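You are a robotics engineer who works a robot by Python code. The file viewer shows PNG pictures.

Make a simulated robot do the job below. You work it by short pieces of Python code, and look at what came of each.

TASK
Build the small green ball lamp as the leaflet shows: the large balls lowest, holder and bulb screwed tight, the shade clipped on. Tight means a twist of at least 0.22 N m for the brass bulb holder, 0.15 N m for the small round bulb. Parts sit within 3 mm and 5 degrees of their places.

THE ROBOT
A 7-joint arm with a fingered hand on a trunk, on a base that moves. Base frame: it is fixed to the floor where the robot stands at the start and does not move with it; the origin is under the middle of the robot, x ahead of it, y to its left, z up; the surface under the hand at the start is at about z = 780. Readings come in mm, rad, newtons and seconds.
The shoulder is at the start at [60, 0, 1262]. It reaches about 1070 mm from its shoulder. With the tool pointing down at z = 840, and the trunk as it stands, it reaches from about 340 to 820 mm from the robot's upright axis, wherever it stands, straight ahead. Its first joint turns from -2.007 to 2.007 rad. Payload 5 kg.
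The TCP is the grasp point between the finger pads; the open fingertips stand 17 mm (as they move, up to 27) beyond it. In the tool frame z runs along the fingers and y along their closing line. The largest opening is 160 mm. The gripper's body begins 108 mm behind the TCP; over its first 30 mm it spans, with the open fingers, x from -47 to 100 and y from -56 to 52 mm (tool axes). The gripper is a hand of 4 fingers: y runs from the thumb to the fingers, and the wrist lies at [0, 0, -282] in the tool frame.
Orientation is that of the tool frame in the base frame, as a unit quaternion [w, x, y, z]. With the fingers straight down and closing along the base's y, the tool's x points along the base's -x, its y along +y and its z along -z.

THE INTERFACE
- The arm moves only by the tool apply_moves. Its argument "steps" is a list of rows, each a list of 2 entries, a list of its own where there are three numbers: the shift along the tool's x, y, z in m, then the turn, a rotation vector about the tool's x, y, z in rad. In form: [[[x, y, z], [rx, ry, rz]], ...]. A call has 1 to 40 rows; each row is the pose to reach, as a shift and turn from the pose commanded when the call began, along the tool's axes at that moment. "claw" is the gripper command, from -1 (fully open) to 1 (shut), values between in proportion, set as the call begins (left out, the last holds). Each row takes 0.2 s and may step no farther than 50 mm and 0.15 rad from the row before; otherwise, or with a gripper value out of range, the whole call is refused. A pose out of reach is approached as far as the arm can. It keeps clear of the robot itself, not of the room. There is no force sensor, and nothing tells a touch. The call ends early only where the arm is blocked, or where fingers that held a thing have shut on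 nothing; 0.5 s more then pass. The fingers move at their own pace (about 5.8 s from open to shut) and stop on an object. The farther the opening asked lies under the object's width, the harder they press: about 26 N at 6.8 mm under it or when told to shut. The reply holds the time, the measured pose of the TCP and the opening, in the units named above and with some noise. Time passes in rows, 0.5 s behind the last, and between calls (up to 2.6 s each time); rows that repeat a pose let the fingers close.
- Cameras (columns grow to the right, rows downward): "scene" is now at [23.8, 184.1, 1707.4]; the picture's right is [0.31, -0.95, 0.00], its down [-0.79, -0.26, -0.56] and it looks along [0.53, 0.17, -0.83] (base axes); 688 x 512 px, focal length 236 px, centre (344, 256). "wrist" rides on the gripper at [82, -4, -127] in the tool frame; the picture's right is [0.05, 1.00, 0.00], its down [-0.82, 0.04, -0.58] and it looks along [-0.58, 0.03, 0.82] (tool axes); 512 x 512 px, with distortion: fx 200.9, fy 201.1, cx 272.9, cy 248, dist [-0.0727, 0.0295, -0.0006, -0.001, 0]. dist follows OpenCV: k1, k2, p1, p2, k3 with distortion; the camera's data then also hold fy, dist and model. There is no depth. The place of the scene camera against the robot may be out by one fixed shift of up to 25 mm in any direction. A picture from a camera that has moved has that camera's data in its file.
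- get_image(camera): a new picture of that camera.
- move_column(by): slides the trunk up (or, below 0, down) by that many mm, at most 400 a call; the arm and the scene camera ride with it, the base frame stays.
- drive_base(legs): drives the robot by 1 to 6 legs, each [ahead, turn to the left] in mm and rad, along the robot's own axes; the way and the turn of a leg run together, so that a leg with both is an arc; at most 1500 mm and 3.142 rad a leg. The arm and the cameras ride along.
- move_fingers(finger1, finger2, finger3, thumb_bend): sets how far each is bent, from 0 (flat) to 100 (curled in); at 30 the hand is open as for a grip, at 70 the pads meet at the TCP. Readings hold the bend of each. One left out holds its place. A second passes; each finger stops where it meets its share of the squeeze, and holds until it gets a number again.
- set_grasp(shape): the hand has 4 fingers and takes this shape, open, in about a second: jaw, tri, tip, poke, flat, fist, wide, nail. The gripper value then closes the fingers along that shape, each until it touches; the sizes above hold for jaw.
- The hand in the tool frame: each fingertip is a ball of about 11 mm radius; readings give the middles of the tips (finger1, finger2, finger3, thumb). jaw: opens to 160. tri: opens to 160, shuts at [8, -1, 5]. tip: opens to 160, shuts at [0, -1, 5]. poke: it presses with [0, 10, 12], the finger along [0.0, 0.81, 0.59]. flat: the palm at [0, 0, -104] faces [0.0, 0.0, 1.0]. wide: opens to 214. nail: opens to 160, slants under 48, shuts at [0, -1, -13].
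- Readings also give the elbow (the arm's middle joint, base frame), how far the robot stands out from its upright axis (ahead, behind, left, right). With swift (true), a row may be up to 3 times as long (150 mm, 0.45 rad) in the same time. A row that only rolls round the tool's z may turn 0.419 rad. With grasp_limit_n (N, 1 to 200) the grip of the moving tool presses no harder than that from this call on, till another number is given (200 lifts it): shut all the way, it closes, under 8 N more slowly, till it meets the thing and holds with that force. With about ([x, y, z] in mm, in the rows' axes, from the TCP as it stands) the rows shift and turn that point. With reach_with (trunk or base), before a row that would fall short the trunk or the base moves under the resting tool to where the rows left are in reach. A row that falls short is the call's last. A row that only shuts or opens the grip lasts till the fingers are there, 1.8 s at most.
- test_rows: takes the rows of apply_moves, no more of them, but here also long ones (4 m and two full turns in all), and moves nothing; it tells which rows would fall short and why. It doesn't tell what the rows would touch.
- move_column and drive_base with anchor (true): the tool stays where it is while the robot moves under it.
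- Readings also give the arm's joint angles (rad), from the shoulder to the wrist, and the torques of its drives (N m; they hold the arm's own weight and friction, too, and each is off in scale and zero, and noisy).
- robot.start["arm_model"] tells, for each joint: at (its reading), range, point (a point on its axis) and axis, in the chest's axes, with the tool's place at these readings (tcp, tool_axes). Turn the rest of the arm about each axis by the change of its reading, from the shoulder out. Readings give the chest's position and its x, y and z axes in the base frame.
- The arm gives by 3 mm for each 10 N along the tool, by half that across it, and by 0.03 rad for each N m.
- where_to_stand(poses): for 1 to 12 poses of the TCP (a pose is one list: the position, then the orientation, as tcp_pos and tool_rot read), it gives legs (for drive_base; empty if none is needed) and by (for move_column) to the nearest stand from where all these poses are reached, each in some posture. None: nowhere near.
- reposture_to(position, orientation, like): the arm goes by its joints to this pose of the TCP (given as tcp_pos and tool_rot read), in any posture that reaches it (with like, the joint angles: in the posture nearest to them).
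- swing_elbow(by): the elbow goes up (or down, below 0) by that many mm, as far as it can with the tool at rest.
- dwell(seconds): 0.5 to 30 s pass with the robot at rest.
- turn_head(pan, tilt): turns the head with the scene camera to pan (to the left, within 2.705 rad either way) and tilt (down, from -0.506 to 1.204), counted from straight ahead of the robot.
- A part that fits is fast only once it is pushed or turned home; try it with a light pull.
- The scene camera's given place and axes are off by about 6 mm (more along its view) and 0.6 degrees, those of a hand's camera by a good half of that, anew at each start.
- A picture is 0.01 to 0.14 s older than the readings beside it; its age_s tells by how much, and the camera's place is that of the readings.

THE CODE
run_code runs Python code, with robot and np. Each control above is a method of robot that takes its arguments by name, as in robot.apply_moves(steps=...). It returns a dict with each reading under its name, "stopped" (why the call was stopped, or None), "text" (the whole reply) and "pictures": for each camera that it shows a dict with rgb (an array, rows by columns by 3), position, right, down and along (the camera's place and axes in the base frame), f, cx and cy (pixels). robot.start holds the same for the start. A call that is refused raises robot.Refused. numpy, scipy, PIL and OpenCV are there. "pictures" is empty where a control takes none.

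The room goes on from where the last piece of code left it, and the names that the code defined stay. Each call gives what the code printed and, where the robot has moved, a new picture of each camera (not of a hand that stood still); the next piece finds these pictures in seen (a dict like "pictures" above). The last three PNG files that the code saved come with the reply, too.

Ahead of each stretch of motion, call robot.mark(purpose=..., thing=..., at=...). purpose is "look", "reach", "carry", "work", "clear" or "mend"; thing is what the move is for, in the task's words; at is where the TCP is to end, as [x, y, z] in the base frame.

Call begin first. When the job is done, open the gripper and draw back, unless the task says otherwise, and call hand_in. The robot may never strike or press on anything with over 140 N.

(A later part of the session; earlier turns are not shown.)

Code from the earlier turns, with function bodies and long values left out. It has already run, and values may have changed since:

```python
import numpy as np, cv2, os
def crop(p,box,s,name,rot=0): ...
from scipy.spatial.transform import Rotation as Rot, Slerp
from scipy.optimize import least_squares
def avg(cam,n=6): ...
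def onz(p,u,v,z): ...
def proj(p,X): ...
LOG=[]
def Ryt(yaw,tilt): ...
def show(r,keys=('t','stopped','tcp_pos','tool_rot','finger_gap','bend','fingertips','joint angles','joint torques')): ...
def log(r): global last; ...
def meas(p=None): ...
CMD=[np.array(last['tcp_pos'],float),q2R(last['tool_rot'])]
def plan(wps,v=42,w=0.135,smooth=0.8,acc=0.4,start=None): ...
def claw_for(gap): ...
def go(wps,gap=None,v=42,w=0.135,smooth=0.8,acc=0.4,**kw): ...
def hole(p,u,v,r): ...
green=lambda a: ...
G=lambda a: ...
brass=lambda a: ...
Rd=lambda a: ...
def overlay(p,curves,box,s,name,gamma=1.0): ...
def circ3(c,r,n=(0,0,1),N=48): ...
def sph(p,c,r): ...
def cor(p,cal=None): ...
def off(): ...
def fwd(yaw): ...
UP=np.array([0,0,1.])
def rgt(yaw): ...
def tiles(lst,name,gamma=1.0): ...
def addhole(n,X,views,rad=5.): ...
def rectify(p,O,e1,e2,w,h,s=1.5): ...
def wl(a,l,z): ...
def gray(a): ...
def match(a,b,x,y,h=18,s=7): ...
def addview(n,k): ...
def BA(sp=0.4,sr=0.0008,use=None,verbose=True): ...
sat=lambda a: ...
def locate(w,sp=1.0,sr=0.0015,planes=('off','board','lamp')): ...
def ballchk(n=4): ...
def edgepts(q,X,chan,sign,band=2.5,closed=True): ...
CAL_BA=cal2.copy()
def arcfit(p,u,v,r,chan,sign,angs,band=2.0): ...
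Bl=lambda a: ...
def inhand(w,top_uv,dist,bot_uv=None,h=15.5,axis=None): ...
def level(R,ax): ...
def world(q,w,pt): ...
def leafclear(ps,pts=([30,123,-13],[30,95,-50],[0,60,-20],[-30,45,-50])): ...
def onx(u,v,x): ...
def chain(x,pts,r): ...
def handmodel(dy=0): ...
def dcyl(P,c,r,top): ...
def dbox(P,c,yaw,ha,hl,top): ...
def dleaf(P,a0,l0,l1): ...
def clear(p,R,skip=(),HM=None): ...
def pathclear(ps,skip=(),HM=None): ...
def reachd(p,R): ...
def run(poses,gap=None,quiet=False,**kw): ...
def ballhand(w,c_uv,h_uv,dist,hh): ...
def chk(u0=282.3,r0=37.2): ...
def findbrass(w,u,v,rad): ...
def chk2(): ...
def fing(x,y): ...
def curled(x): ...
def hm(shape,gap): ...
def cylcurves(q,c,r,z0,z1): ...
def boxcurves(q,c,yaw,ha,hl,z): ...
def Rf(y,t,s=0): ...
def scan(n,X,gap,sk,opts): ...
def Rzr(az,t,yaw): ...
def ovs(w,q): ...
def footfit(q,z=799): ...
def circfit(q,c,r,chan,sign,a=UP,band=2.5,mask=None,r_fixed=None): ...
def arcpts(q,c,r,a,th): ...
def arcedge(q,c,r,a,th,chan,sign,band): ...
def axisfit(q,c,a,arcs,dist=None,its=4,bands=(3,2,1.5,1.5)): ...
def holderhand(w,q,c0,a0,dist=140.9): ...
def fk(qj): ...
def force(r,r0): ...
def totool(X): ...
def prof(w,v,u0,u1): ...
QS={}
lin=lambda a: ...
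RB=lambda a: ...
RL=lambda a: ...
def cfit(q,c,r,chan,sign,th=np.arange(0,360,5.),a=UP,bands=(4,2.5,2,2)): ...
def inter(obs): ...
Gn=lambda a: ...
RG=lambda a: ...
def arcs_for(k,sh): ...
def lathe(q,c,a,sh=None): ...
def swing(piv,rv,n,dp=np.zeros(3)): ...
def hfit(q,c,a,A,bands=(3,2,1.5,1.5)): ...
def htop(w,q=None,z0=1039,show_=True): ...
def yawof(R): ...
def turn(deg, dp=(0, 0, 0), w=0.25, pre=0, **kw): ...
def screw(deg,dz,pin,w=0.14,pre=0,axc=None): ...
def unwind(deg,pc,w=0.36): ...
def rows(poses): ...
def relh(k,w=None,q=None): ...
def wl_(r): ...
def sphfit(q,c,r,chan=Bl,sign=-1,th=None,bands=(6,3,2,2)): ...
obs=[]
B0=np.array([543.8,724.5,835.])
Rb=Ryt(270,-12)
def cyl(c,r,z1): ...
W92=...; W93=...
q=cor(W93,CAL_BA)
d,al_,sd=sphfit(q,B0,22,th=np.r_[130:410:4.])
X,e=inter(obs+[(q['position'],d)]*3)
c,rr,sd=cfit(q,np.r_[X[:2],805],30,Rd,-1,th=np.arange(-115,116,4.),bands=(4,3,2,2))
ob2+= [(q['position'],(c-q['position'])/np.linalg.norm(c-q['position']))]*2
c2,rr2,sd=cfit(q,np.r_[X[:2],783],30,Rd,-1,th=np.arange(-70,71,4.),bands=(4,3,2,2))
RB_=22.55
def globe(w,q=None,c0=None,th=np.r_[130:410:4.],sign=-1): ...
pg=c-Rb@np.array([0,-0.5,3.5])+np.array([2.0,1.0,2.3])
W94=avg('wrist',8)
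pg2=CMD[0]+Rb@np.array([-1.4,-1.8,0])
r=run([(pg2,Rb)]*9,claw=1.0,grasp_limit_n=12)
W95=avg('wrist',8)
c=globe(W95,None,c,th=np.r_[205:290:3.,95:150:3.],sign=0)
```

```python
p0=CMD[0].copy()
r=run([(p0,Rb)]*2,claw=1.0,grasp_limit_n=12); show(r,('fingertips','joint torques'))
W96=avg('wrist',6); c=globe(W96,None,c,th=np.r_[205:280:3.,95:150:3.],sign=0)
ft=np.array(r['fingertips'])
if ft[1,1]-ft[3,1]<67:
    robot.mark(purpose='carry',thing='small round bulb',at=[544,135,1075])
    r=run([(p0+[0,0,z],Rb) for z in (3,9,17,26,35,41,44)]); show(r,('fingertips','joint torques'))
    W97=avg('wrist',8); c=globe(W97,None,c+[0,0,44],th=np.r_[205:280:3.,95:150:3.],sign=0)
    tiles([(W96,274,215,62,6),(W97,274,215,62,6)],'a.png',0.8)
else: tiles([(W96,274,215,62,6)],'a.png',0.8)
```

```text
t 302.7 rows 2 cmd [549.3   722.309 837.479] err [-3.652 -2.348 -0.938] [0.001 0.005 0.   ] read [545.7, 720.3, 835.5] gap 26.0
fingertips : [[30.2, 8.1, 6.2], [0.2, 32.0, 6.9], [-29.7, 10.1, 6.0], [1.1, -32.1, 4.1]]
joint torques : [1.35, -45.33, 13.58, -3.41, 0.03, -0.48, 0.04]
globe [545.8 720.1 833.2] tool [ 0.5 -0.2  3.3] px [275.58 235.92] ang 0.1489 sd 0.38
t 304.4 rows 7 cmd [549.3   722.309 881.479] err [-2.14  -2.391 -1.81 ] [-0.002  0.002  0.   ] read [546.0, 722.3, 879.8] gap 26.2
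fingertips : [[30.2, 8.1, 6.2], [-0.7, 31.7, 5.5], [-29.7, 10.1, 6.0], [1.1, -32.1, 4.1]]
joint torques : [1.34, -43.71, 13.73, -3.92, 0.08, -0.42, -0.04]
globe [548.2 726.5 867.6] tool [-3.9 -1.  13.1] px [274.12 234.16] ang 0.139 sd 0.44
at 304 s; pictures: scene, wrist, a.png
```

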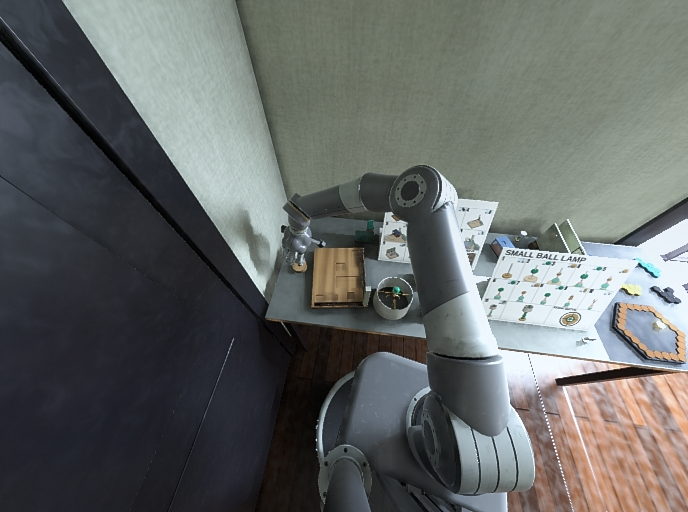

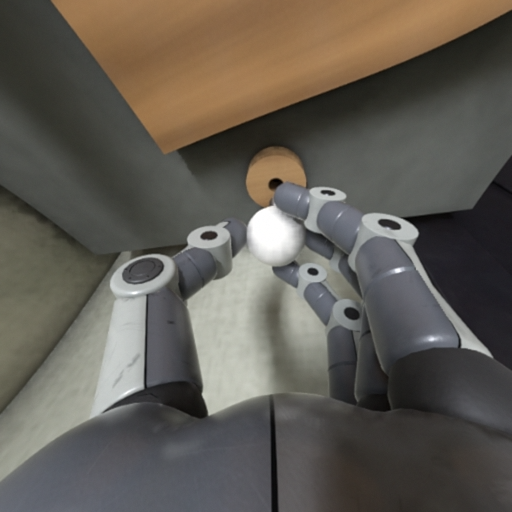

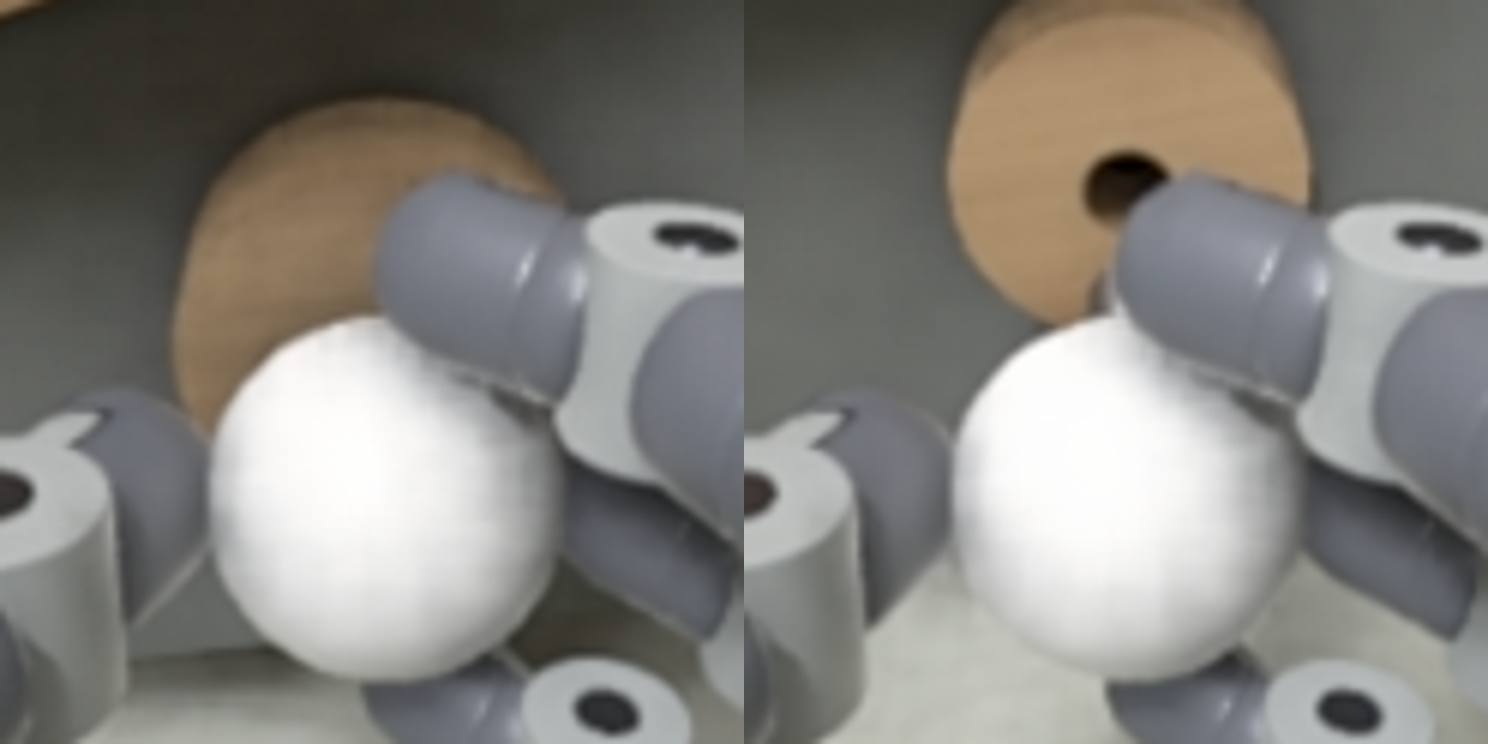

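```python
q6=cor(W96,CAL_BA); c6=globe(W96,q6,np.array([545.2,719.7,832.7]),th=np.r_[205:275:3.,95:150:3.],sign=-1); pm,Rm=meas(W96)
gc=Rm.T@(c6-pm); ga=Rm.T@UP; print(gc,ga)
q=cor(W97,CAL_BA); pm,Rm=meas(W97)
cs,rs,sd=cfit(q,np.array([545,719.3,805]),30,Rd,-1,th=np.arange(-100,101,4.),bands=(3,2,2,2)); print('stand',cs,rs,sd)
def bulbov(q,c,a,L=47): return [sph(q,c,22.5),proj(q,circ3(c-(L-4)*a,6.8,a,N=24)),proj(q,circ3(c-L*a,4,a,N=16)),proj(q,circ3(c-30*a,6.8,a,N=24))]
overlay(q,bulbov(q,pm+Rm@gc,Rm@ga),(240,170,310,275),9,'a.png',0.8)
tiles([(W97,274,200,16,28)],'b.png',0.8)
S97=avg('scene',10); crop(S97,(270,225,330,285),15,'c.png')
```

```text
globe [544.7 719.3 833.1] tool [1.4 0.9 3.2] px [275.66 235.91] ang 0.1491 sd 0.28
[1.409 0.897 3.2  ] [-0.208  0.005 -0.978]
stand [546.262 717.601 805.   ] 29.86238284440095 0.34961049248605
at 304 s; pictures: a.png, b.png, c.png
```

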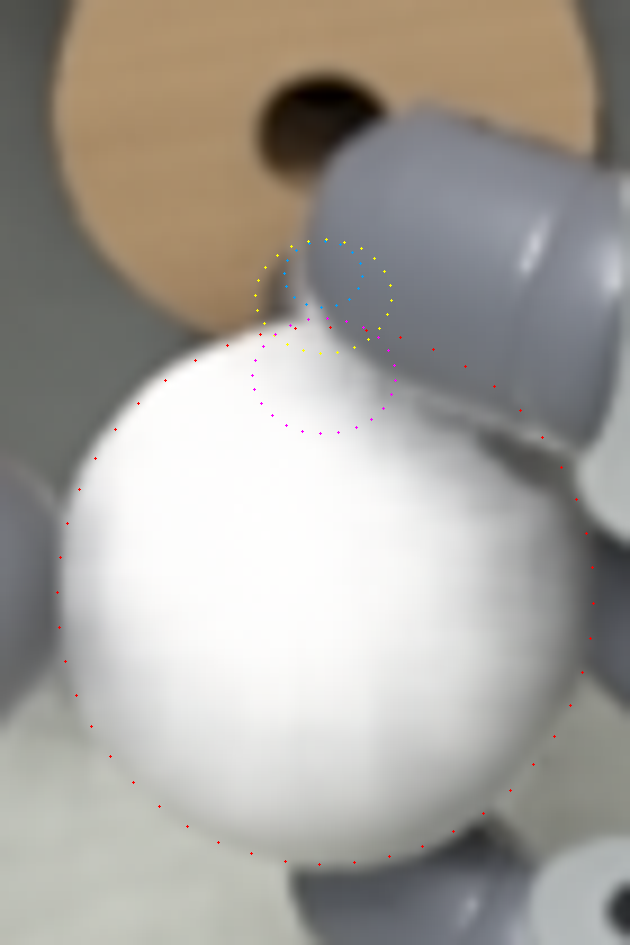

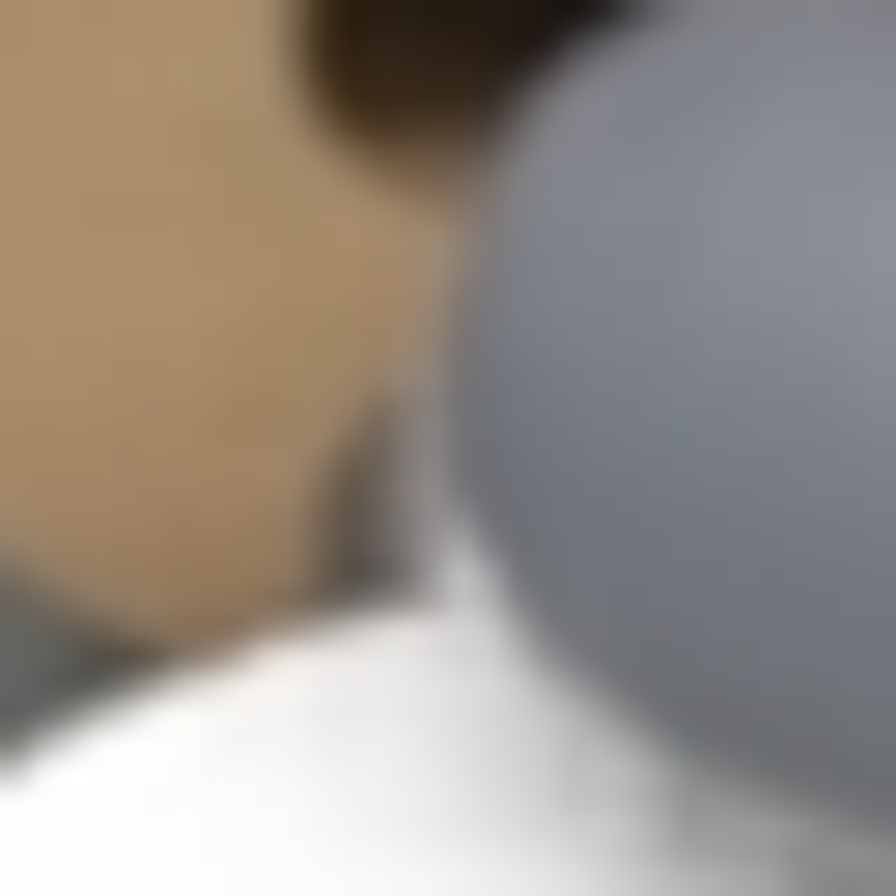

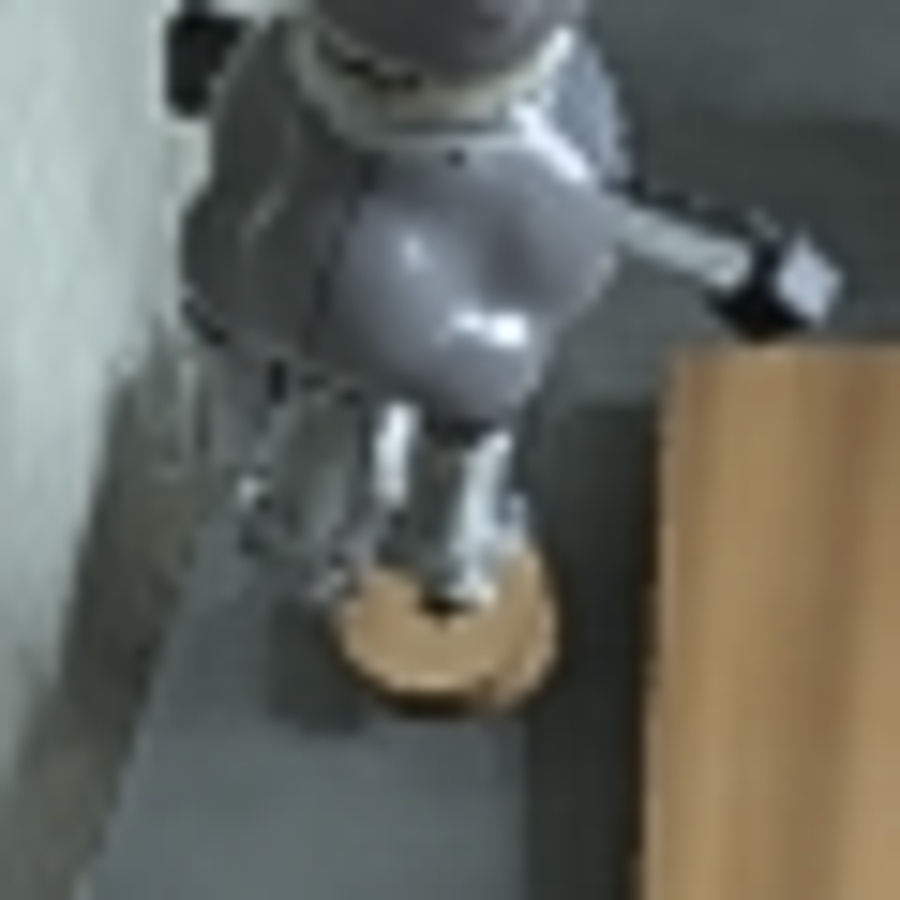

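```python
SOCK=np.array([543.3,133.6,1034.]); LB=47
Rl=Ryt(250,-12); gb=gc-LB*ga
ph=SOCK+[0,0,36]-Rl@gb+np.array([0.8,0,1.5])
ps=plan([([549,690,985],Ryt(268,-12)),([546,420,1125],Ryt(259,-12)),(ph+[0,60,10],Ryt(251,-12)),(ph,Rl)],v=40,smooth=1.2,acc=0.3)
print(len(ps),pathclear(ps,('bulb','rod'),hm('jaw',44))); t=robot.test_rows(steps=rows(ps)); print(t['text'])
if 'every row is in reach' in t['text']:
    robot.mark(purpose='carry',thing='small round bulb',at=(ph-[0,0,45]).round(1).tolist())
    r=run(ps); show(r); W98=avg('wrist',8); QS[98]=q=locate(W98,2,0.003)
    c=world(q,W98,gc); a=(c-world(q,W98,gb))/LB
    overlay(q,bulbov(q,c,a)+[proj(q,circ3(SOCK,14.5,N=40)),proj(q,circ3(SOCK,7.2,N=20))],(235,135,315,275),7,'a.png',0.8)
    tiles([(W98,274,190,24,18)],'b.png',0.8)
```

```text
20 [(65, 'stand'), (88, 'stand'), (102, 'wallL'), (122, 'wallL'), (148, 'wallL'), (179, 'post'), (157, 'post'), (141, 'post'), (133, 'post'), (134, 'post'), (142, 'post'), (152, 'post'), (163, 'post'), (167, 'holder'), (135, 'holder'), (108, 'holder'), (86, 'holder'), (74, 'holder'), (70, 'holder'), (70, 'holder')]
every row is in reach
fingertips at the last pose, as now bent (base frame): [[527.0, 109.0, 1107.0], [514.0, 145.0, 1114.0], [545.0, 165.0, 1120.0], [574.0, 123.0, 1116.0]]
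t 308.9 rows 20 cmd [ 544.993  134.063 1121.922] err [-0.821 -0.884 -1.508] [ 0.004 -0.001  0.007] read [544.0, 134.2, 1120.4] gap 25.8
t : 308.9
stopped : None
tcp_pos : [544.0, 134.2, 1120.4]
tool_rot : [0.088, -0.574, 0.812, 0.062]
finger_gap : 25.8
bend : [71.0, 59.0, 70.0, 60.0]
fingertips : [[30.2, 8.1, 6.2], [-0.7, 31.7, 5.5], [-30.2, 9.8, 6.2], [1.1, -32.1, 4.1]]
joint angles : [1.593, 0.637, 1.602, 2.215, -0.848, 1.101, -2.747]
joint torques : [0.76, -16.31, 11.02, -5.28, 0.22, -0.28, 0.1]
locate n 12 d [-0.31   1.439  1.19 ] [ 1.936 -0.446  0.796] rms 0.12
at 309 s; pictures: scene, wrist, a.png, b.png
```

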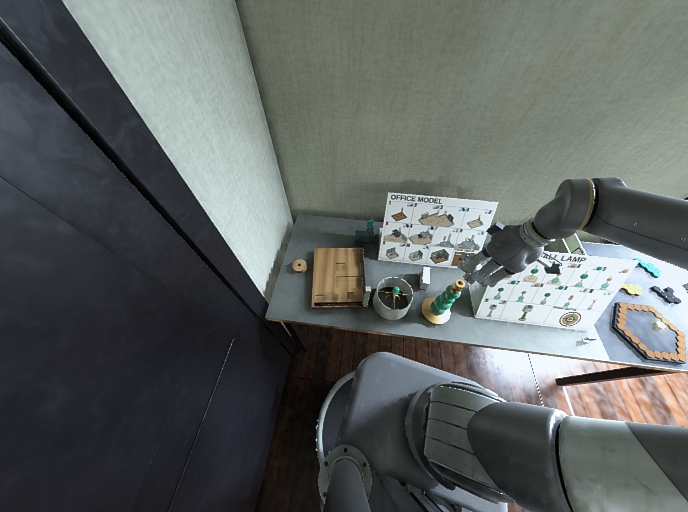

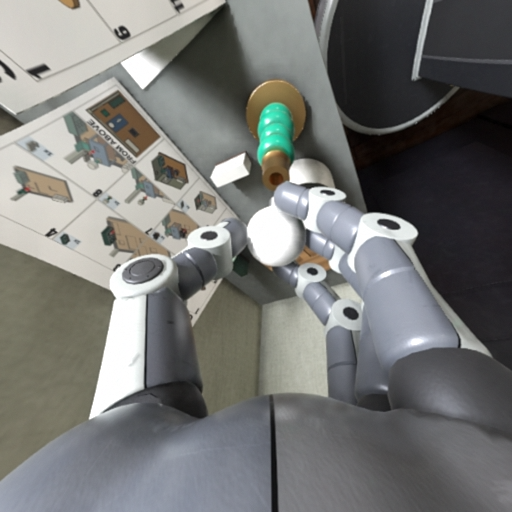

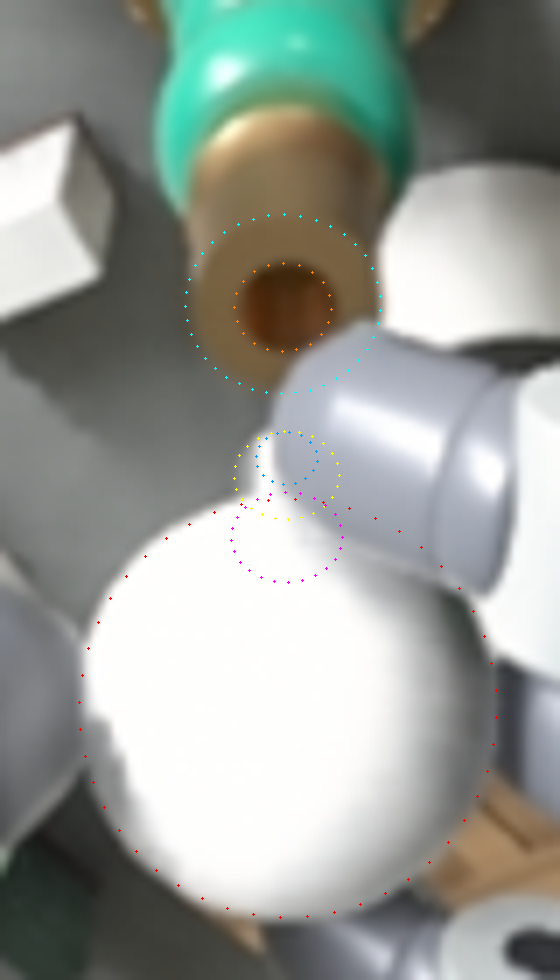

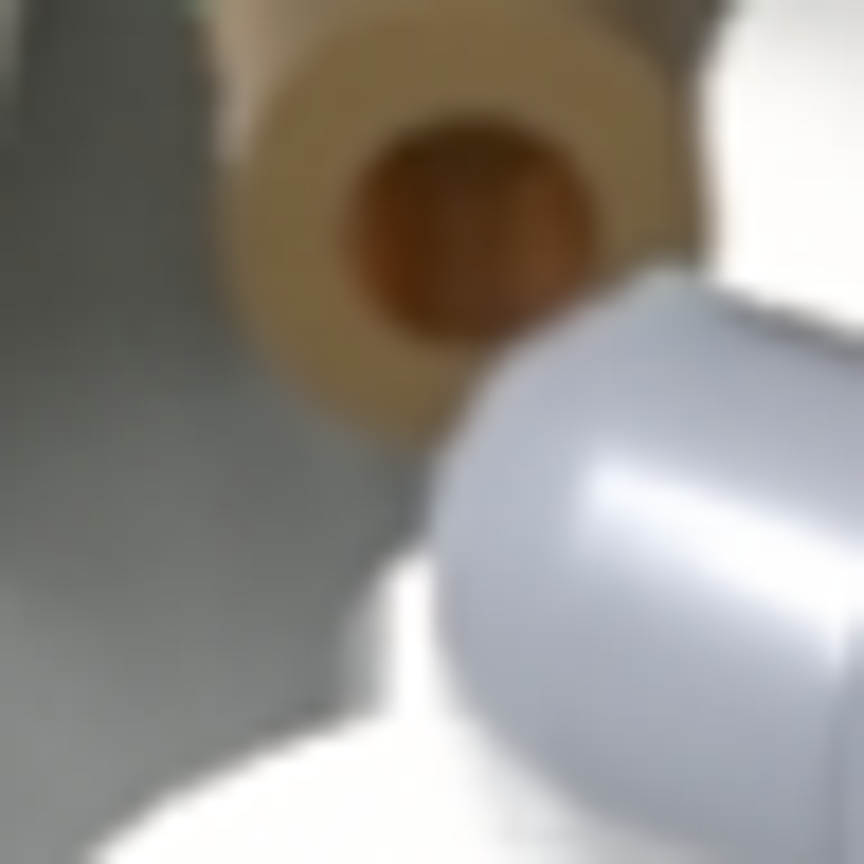

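```python
q=QS[98]; th=np.r_[-180:-170:5.,-100:180:5.]
p_,n_=arcedge(q,SOCK,7.2,UP,np.array([90.,135,-90]),Bl,1,1); print(p_)
thv=np.array([t for t in np.arange(0,360,5.) if not ((proj(q,arcpts(q,SOCK,7.2,UP,np.array([t])))[0]-proj(q,SOCK)[0])@[0.55,0.83]>4.6)])
ci,ri,sd=cfit(q,SOCK,7.2,Bl,1,th=thv,bands=(2.5,2,1.5,1.5)); print(ci,ri,sd)
cf,rf,sd=cfit(q,np.r_[SOCK[:2],799],56,brass,-1,th=np.arange(-130,131,4.),bands=(3,3,2,2)); print('foot',cf,rf,sd)
q2=cor(W92,CAL_BA); print('W92',cfit(q2,SOCK+[2,1,0],7.2,Bl,1),cfit(q2,np.r_[SOCK[:2]+[2,1],799],56,brass,-1,th=np.arange(-130,131,4.),bands=(3,3,2,2)))
SOCK=ci.copy(); gb=gc-LB*ga+np.array([0,0.3,0])
b=world(q,W98,gb); c=world(q,W98,gc); print('bottom-sock',b-SOCK,'axis',(c-b)/LB)
pt=CMD[0]+(SOCK+[0,0,4]-b); print(pt)
r=go([(pt,Rl)],v=10); show(r,('joint angles','joint torques')); rH=r
W99=avg('wrist',8); QS[99]=q=locate(W99,2,0.003); b=world(q,W99,gb); c=world(q,W99,gc); print('bottom-sock',b-SOCK,'axis',(c-b)/LB)
cf,rf,sd=cfit(q,np.r_[SOCK[:2],799],56,brass,-1,th=np.arange(-130,131,4.),bands=(3,3,2,2)); print('foot',cf,rf,sd)
overlay(q,bulbov(q,c,(c-b)/LB)+[proj(q,circ3(SOCK,14.5,N=40)),proj(q,circ3(SOCK,7.2,N=20))],(245,160,305,230),14,'a.png',0.8)
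```

```text
[[268.568 178.518]
 [270.384 182.632]
 [282.552 178.61 ]]
[ 542.455  133.873 1034.   ] 7.265349306938542 0.07788602506660341
foot [543.25  134.971 799.   ] 55.766219649106155 0.18712348507189347
W92 (array([ 545.587,  137.095, 1034.   ]), np.float64(7.158580731528457), np.float64(0.05362418999445649)) (array([544.578, 135.874, 799.   ]), np.float64(55.69076455169313), np.float64(0.21755973151373412))
bottom-sock [ 0.296  0.905 37.391] axis [-0.    -0.006  1.   ]
[ 544.697  133.159 1088.532]
t 310.3 rows 5 cmd [ 544.697  133.159 1088.532] err [-0.398 -1.456 -1.514] [0.003 0.002 0.007] read [543.3, 132.0, 1085.4] gap 25.8
joint angles : [1.531, 0.658, 1.504, 2.25, -0.883, 1.012, -2.693]
joint torques : [1.48, -17.88, 11.3, -4.68, 0.2, -0.33, 0.12]
locate n 11 d [-0.297  1.697  1.292] [ 1.593 -0.723  1.08 ] rms 0.15
bottom-sock [ 0.265 -0.392  4.072] axis [ 0.003 -0.005  1.   ]
foot [543.624 135.081 799.   ] 55.812375466285495 0.25011540600280296
at 310 s; pictures: scene, wrist, a.png
```

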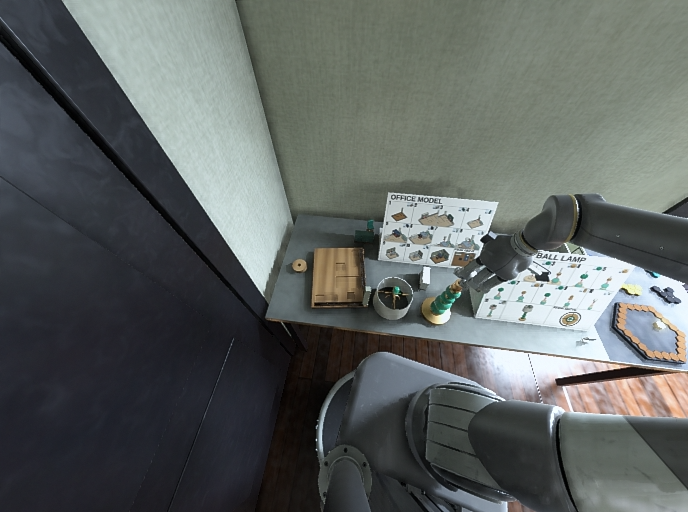

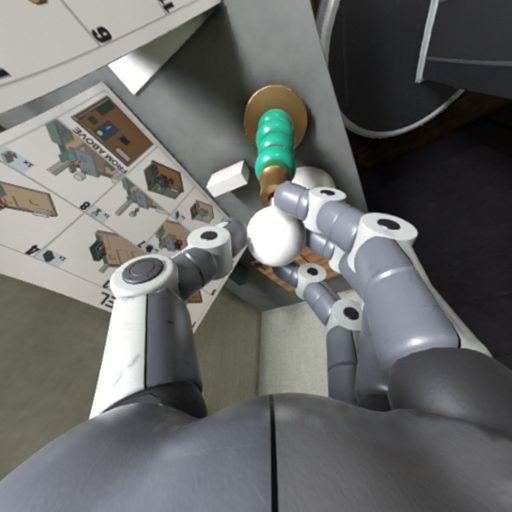

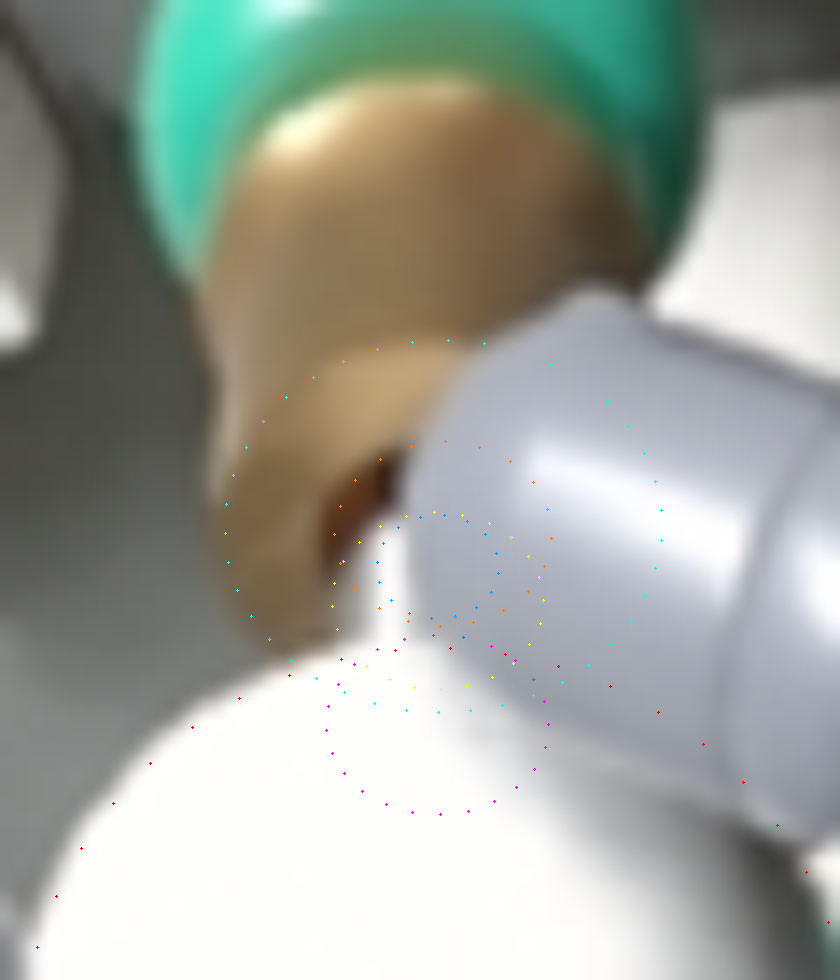

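```python
def chk(name='a.png',prev=None):
    w=avg('wrist',8); q=locate(w,2,0.003); b=world(q,w,gb); c=world(q,w,gc); print('bottom-sock',(b-SOCK).round(2),'F',force(last,rH).round(2),last['joint torques'],last['fingertips'])
    tiles([(x,274,212,56,6) for x in ([prev] if prev else [])+[w]],name,0.8); return w
r=go([(CMD[0]+[0.6,0.3,-10],Rl)],v=3); W100=chk('a.png',W99)
```

```text
t 311.5 rows 5 cmd [ 545.297  133.459 1078.532] err [-1.384 -1.99  -1.612] [0.005 0.001 0.007] read [544.3, 131.4, 1078.2] gap 25.8
locate n 24 d [-0.434  1.377  0.748] [-0.377 -0.966  0.433] rms 0.14
bottom-sock [-0.08 -1.2  -6.77] F [ 0.03 -0.21  0.1   0.01  0.02 -0.05] [1.59, -18.07, 11.56, -4.51, 0.18, -0.37, 0.07] [[30.2, 8.1, 6.2], [-0.7, 31.7, 5.5], [-29.4, 9.2, 5.2], [1.1, -32.1, 4.1]]
at 312 s; pictures: scene, wrist, a.png
```

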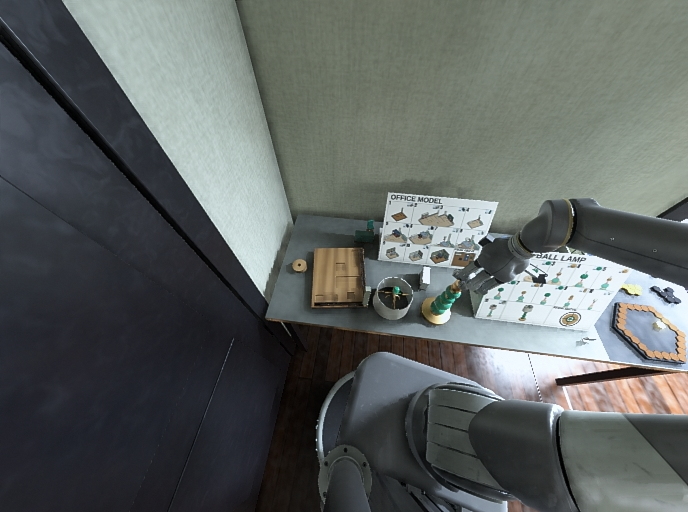

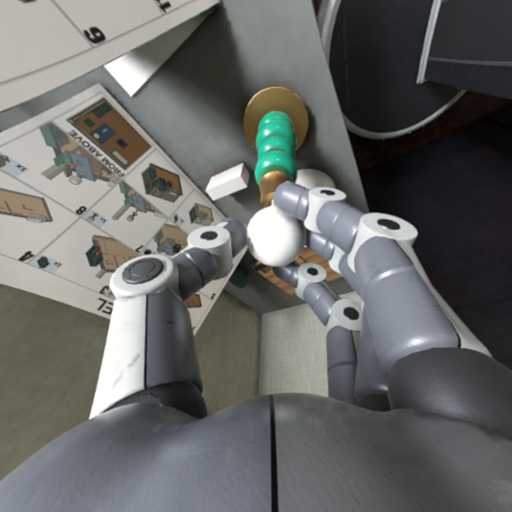

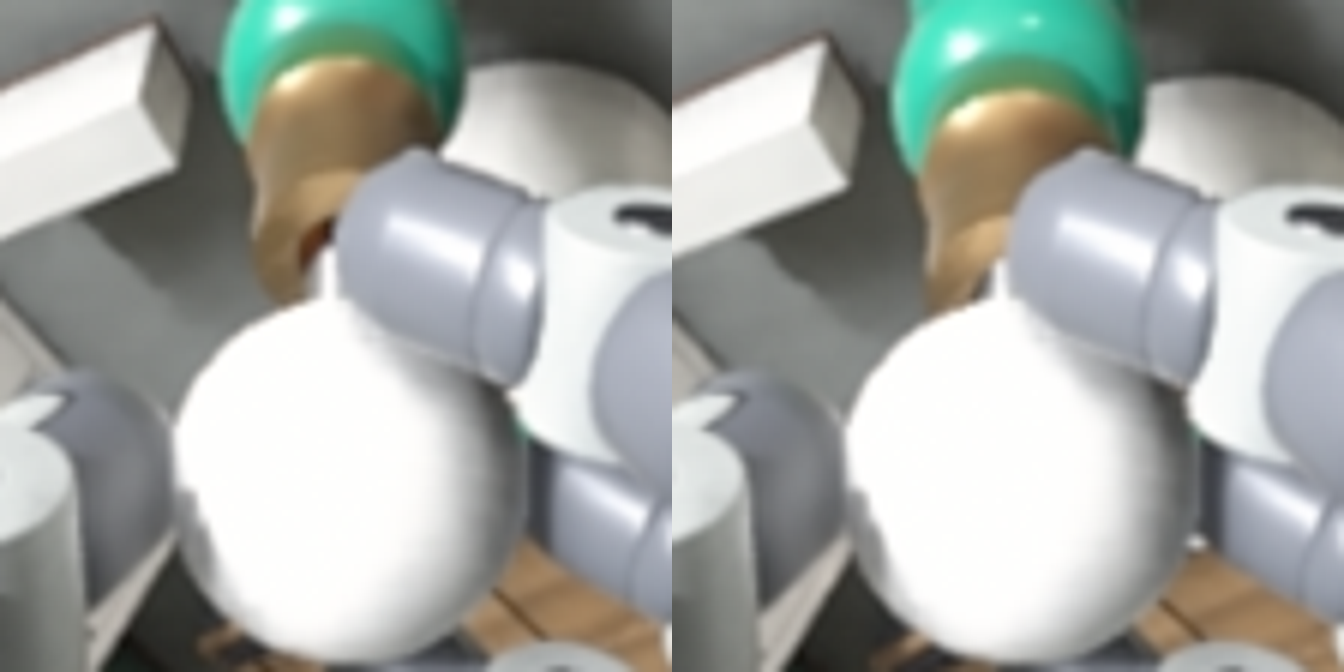

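```python
r=go([(CMD[0]+[0.3,0.9,-5],Rl)],v=2); W101=chk('a.png',W100)
```

```text
t 312.8 rows 5 cmd [ 545.597  134.359 1073.532] err [-0.85  -0.896 -0.643] [ 0.003 -0.003  0.008] read [544.3, 133.6, 1073.0] gap 26.2
locate n 23 d [-0.354  0.331  1.548] [ 1.323 -0.771  0.502] rms 0.14
bottom-sock [ 0.96 -0.06 -9.83] F [ 0.02  1.14  4.16 -0.06  0.01 -0.1 ] [2.37, -17.08, 9.92, -3.82, -0.07, -0.26, 0.02] [[29.8, 7.4, 5.0], [-0.7, 31.7, 5.5], [-30.4, 10.5, 6.1], [0.3, -30.9, 3.1]]
at 313 s; pictures: scene, wrist, a.png
```

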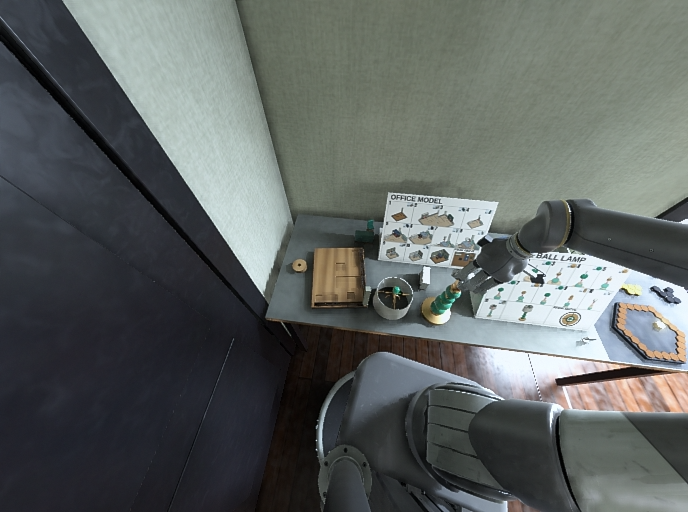

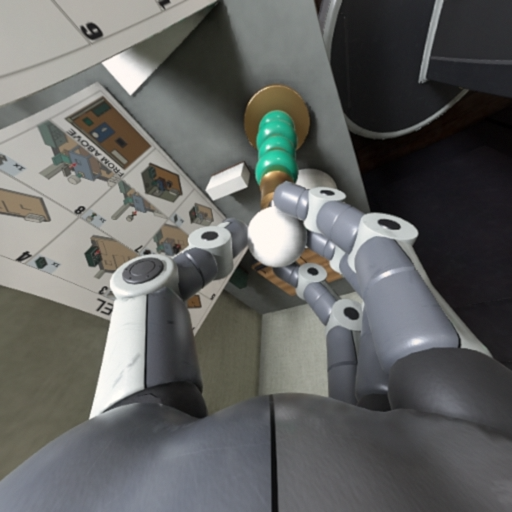

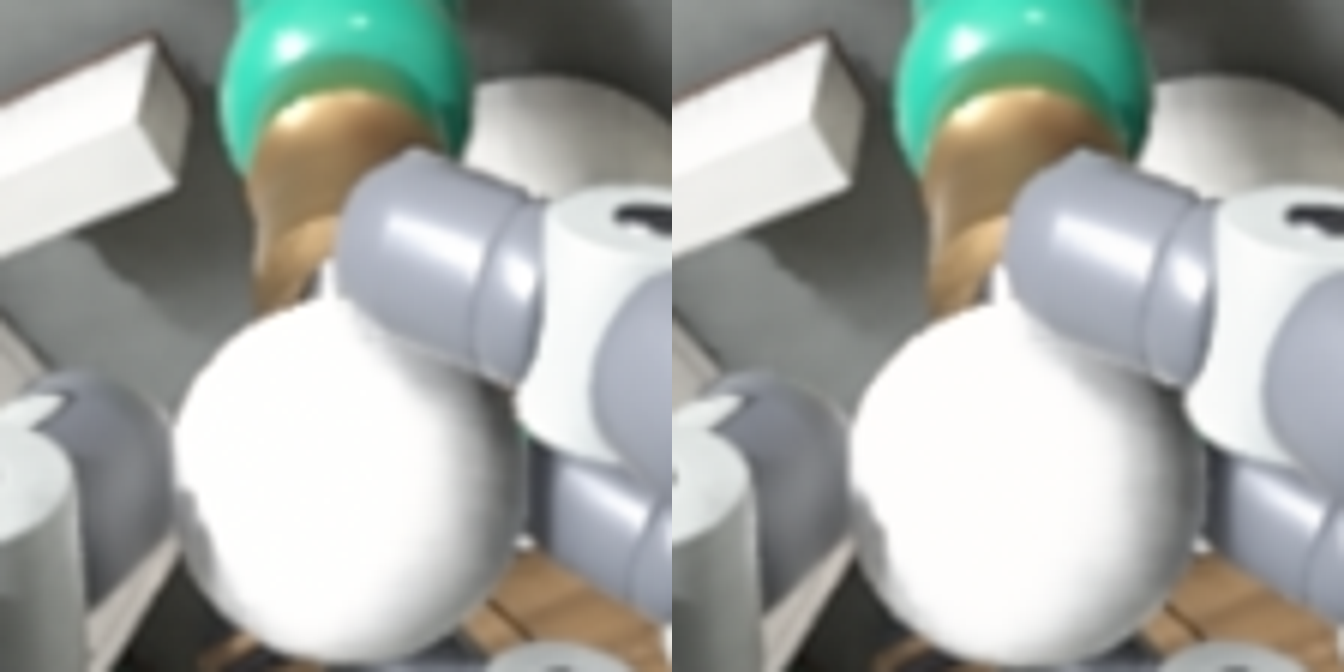

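```python
gc2=gc+np.array([-0.2,0.5,-0.5])
AXC=(CMD[0]+CMD[1]@gc2)[:2]+[-0.3,0]; print(AXC)
def cone(deg,dz,g,w=0.14,axc=None):
    axc=AXC if axc is None else axc; tot=np.radians(deg); n=1
    while True:
        sp=np.minimum(1,np.minimum(np.arange(1,n+1),np.arange(n,0,-1))*0.4)
        if sp.sum()*w>=tot: break
        n+=1
    G0=CMD[0]+CMD[1]@g; out=[]
    for i,t in enumerate(np.cumsum(sp)/sp.sum()):
        R=Rot.from_rotvec([0,0,-tot*t]).as_matrix()@CMD[1]; Gp=np.r_[axc+(G0[:2]-axc)*max(0,1-(i+1)/3),G0[2]+dz*t]; out.append((Gp-R@g,R))
    return out
print(robot.test_rows(steps=rows(cone(290,-2,gc2,0.148)))['text'])
ps=cone(65,-0.6,gc2,0.12)
robot.mark(purpose='work',thing='small round bulb',at=ps[-1][0].round(1).tolist())
r=run(ps); show(r,('joint angles',)); W102=chk('a.png',W101)
```

```text
[543.772 134.253]
every row is in reach
fingertips at the last pose, as now bent (base frame): [[560.0, 111.0, 1058.0], [521.0, 111.0, 1063.0], [513.0, 147.0, 1070.0], [562.0, 159.0, 1066.0]]
t 315.5 rows 12 cmd [ 544.513  132.916 1072.932] err [-1.235 -1.336 -1.161] [-0.001  0.001  0.007] read [542.5, 131.6, 1071.9] gap 26.4
joint angles : [1.461, 0.244, 1.377, 2.396, -0.572, 0.607, -1.559]
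locate n 56 d [1.531 1.45  1.312] [-1.558 -0.482 -0.41 ] rms 0.14
bottom-sock [  1.57  -0.28 -11.31] F [-7.65  8.23 15.18 -0.34 -0.21  0.01] [1.87, -9.62, 3.8, -5.42, -0.25, -0.9, 0.13] [[30.0, 7.9, 5.9], [0.5, 33.2, 5.8], [-30.6, 9.4, 5.9], [0.2, -30.4, 2.7]]
at 316 s; pictures: scene, wrist, a.png
```

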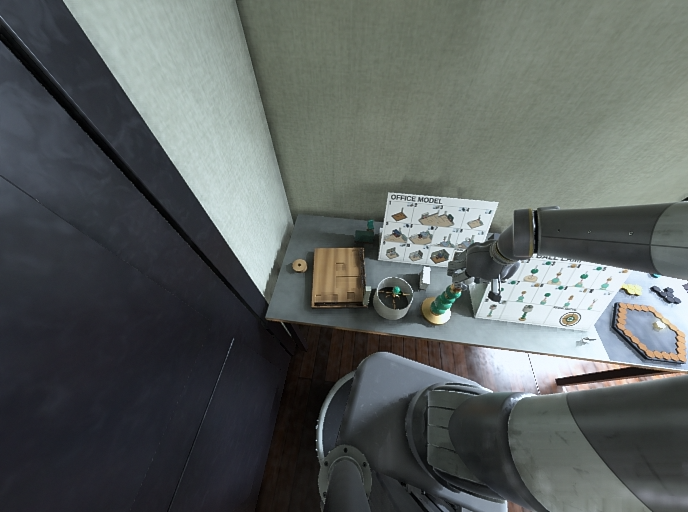

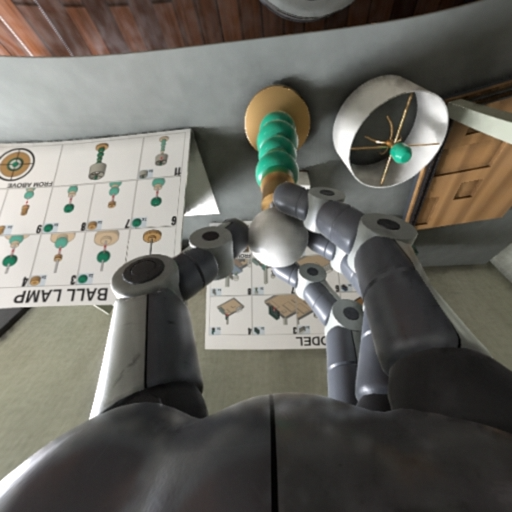

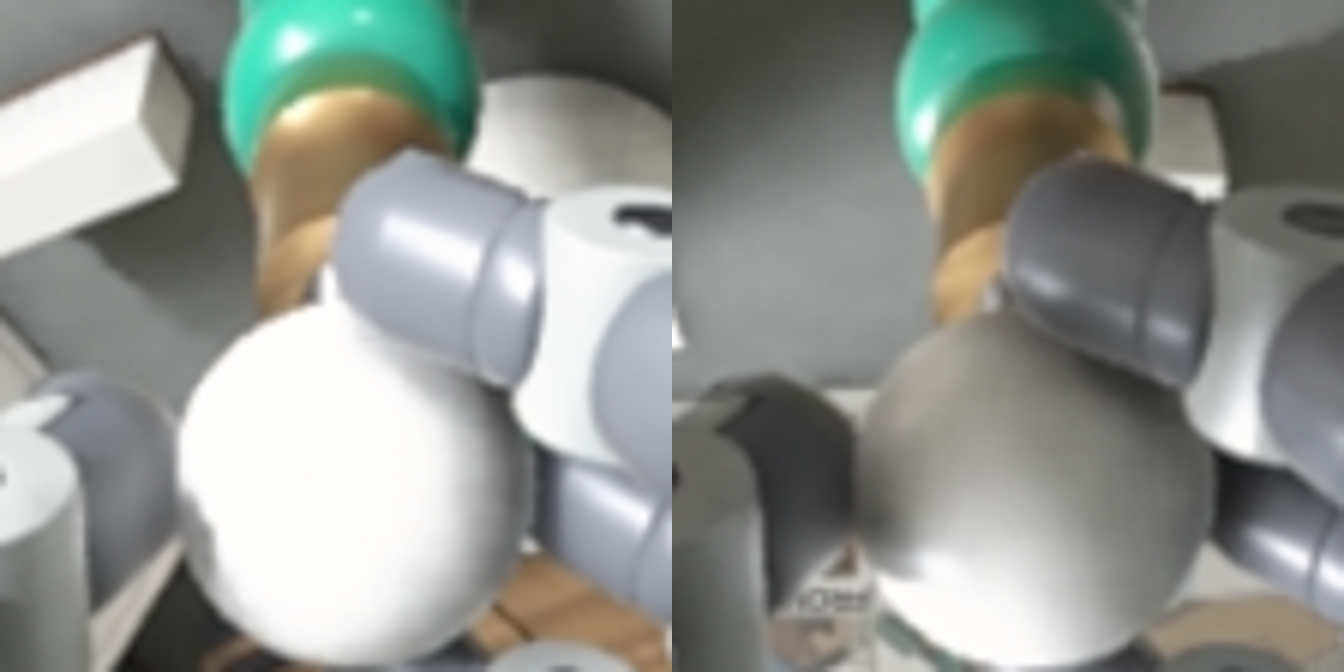

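```python
gc2=gc+np.array([-0.5,1.2,-0.8]); WS=[]
for deg in (125,125):
    ps=cone(deg,-0.8,gc2,0.147)
    t=robot.test_rows(steps=rows(ps))
    if 'every row is in reach' not in t['text']: print(t['text']); break
    r=run(ps); show(r,('fingertips','joint angles','joint torques')); w=avg('wrist',6); WS.append(w)
    if r['joint torques'][6]>0.2 or r['stopped']: break
q=locate(w,2,0.003); print(cfit(q,np.r_[SOCK[:2],799],56,brass,-1,th=np.arange(-130,131,4.),bands=(3,3,2,2)))
tiles([(x,274,212,56,4) for x in [W102]+WS],'a.png',0.8)
```

```text
t 319.2 rows 17 cmd [ 541.762  134.964 1072.132] err [ 0.864  0.987 -1.11 ] [0.006 0.005 0.007] read [542.4, 135.7, 1070.3] gap 26.4
fingertips : [[30.0, 7.9, 5.9], [0.5, 33.2, 5.8], [-30.6, 9.4, 5.9], [0.1, -31.1, 2.5]]
joint angles : [0.67, 0.312, 0.744, 2.157, -0.768, 1.096, 0.632]
joint torques : [4.77, -22.37, 1.63, -3.78, -1.0, 1.02, 0.07]
t 322.9 rows 17 cmd [ 545.508  135.492 1071.332] err [ 0.219 -2.768 -1.007] [ 0.001 -0.003  0.004] read [545.6, 134.3, 1070.0] gap 26.5
fingertips : [[30.5, 6.3, 5.4], [-0.1, 31.9, 6.2], [-30.1, 7.9, 6.9], [0.3, -31.4, 4.0]]
joint angles : [0.63, 0.278, 0.426, 2.136, -0.197, 1.021, 2.194]
joint torques : [1.92, -24.53, 2.43, -4.21, -0.24, 0.79, 0.09]
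locate: few points 0
(array([545.414, 131.039, 799.   ]), np.float64(55.41058274836156), np.float64(0.23403495055460397))
at 323 s; pictures: scene, wrist, a.png
```

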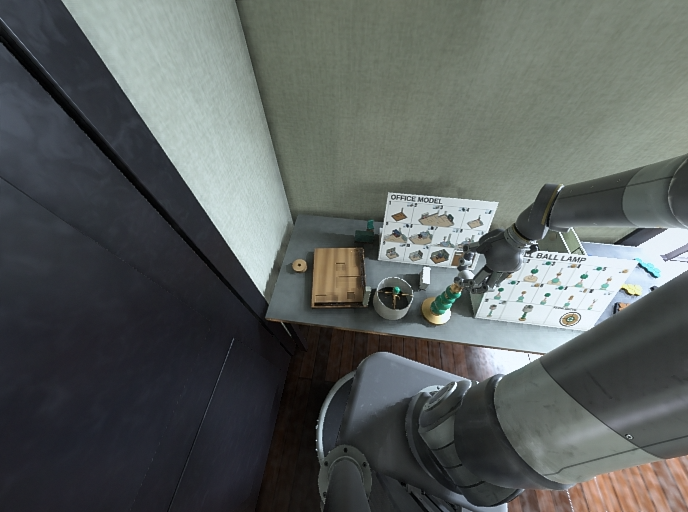

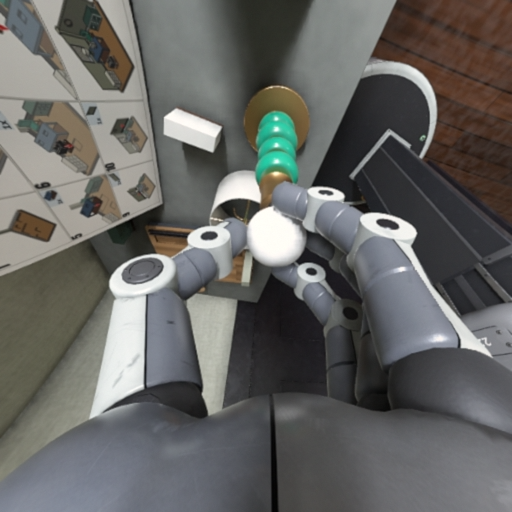

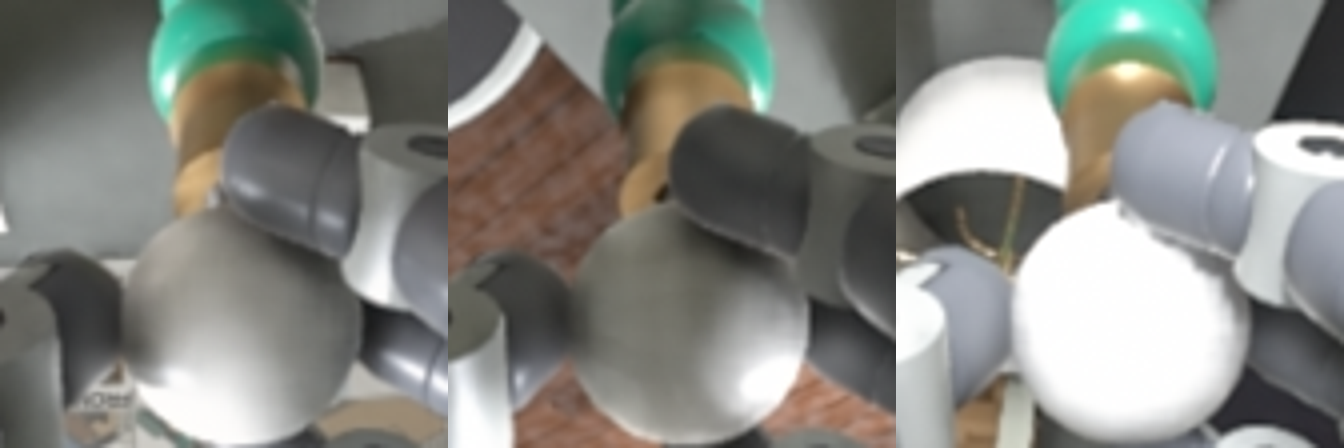

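```python
pc=np.array([544.4,134.3,1072.5]); y0=yawof(CMD[1])
ps=[(CMD[0].copy(),CMD[1]),((CMD[0]+pc)/2,Ryt(y0+3,-6.5)),(pc,Ryt(y0+8,0))]
tot=257-(y0+8); n=1
while True:
    sp=np.minimum(1,np.minimum(np.arange(2,n+2),np.arange(n,0,-1))/3)
    if sp.sum()*20.5>=tot: break
    n+=1
ps+=[(pc,Ryt(y0+8+tot*t,0)) for t in np.cumsum(sp)/sp.sum()]
t=robot.test_rows(steps=rows(ps)); print(t['text'][:200])
if 'every row is in reach' in t['text']:
    robot.mark(purpose='reach',thing='small round bulb',at=pc.tolist())
    r=run(ps,gap=58); show(r,('fingertips','joint angles','joint torques'))
    W103=avg('wrist',8); QS[103]=q=locate(W103,2,0.003)
    c=globe(W103,q,np.array([543,134.3,1069.]),th=np.r_[160:340:3.]); print('tcp',world(q,W103,np.zeros(3)))
    print(cfit(q,np.r_[SOCK[:2],799],56,brass,-1,th=np.arange(-130,131,4.),bands=(3,3,2,2)))
    overlay(q,[sph(q,c,22.5)],(220,150,330,280),8,'a.png',1.2)
```

```text
every row is in reach
fingertips at the last pose, as now bent (base frame): [[531.0, 105.0, 1065.0], [512.0, 140.0, 1064.0], [542.0, 164.0, 1064.0], [573.0, 126.0, 1066.0]]
t 328.2 rows 20 cmd [ 544.4  134.3 1072.5] err [-0.098 -1.624 -2.99 ] [0.005 0.002 0.001] read [543.5, 134.3, 1069.8] gap 59.0
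fingertips : [[29.4, 40.4, 5.4], [0.1, 40.1, 5.8], [-29.8, 39.6, 5.9], [0.6, -42.2, 3.5]]
joint angles : [1.299, 0.579, 1.377, 2.229, -1.019, 1.093, -2.651]
joint torques : [0.93, -18.78, 10.04, -4.99, 0.08, 0.05, 0.06]
locate n 16 d [-0.501  1.598  1.122] [1.334 0.217 1.158] rms 0.14
globe [ 545.   137.4 1062.1] tool [-4.8  0.3  7.5] px [273.27 237.03] ang 0.1425 sd 0.42
tcp [ 543.679  134.456 1070.738]
(array([543.657, 134.74 , 799.   ]), np.float64(55.6414739462131), np.float64(0.22686949568701614))
at 328 s; pictures: scene, wrist, a.png
```

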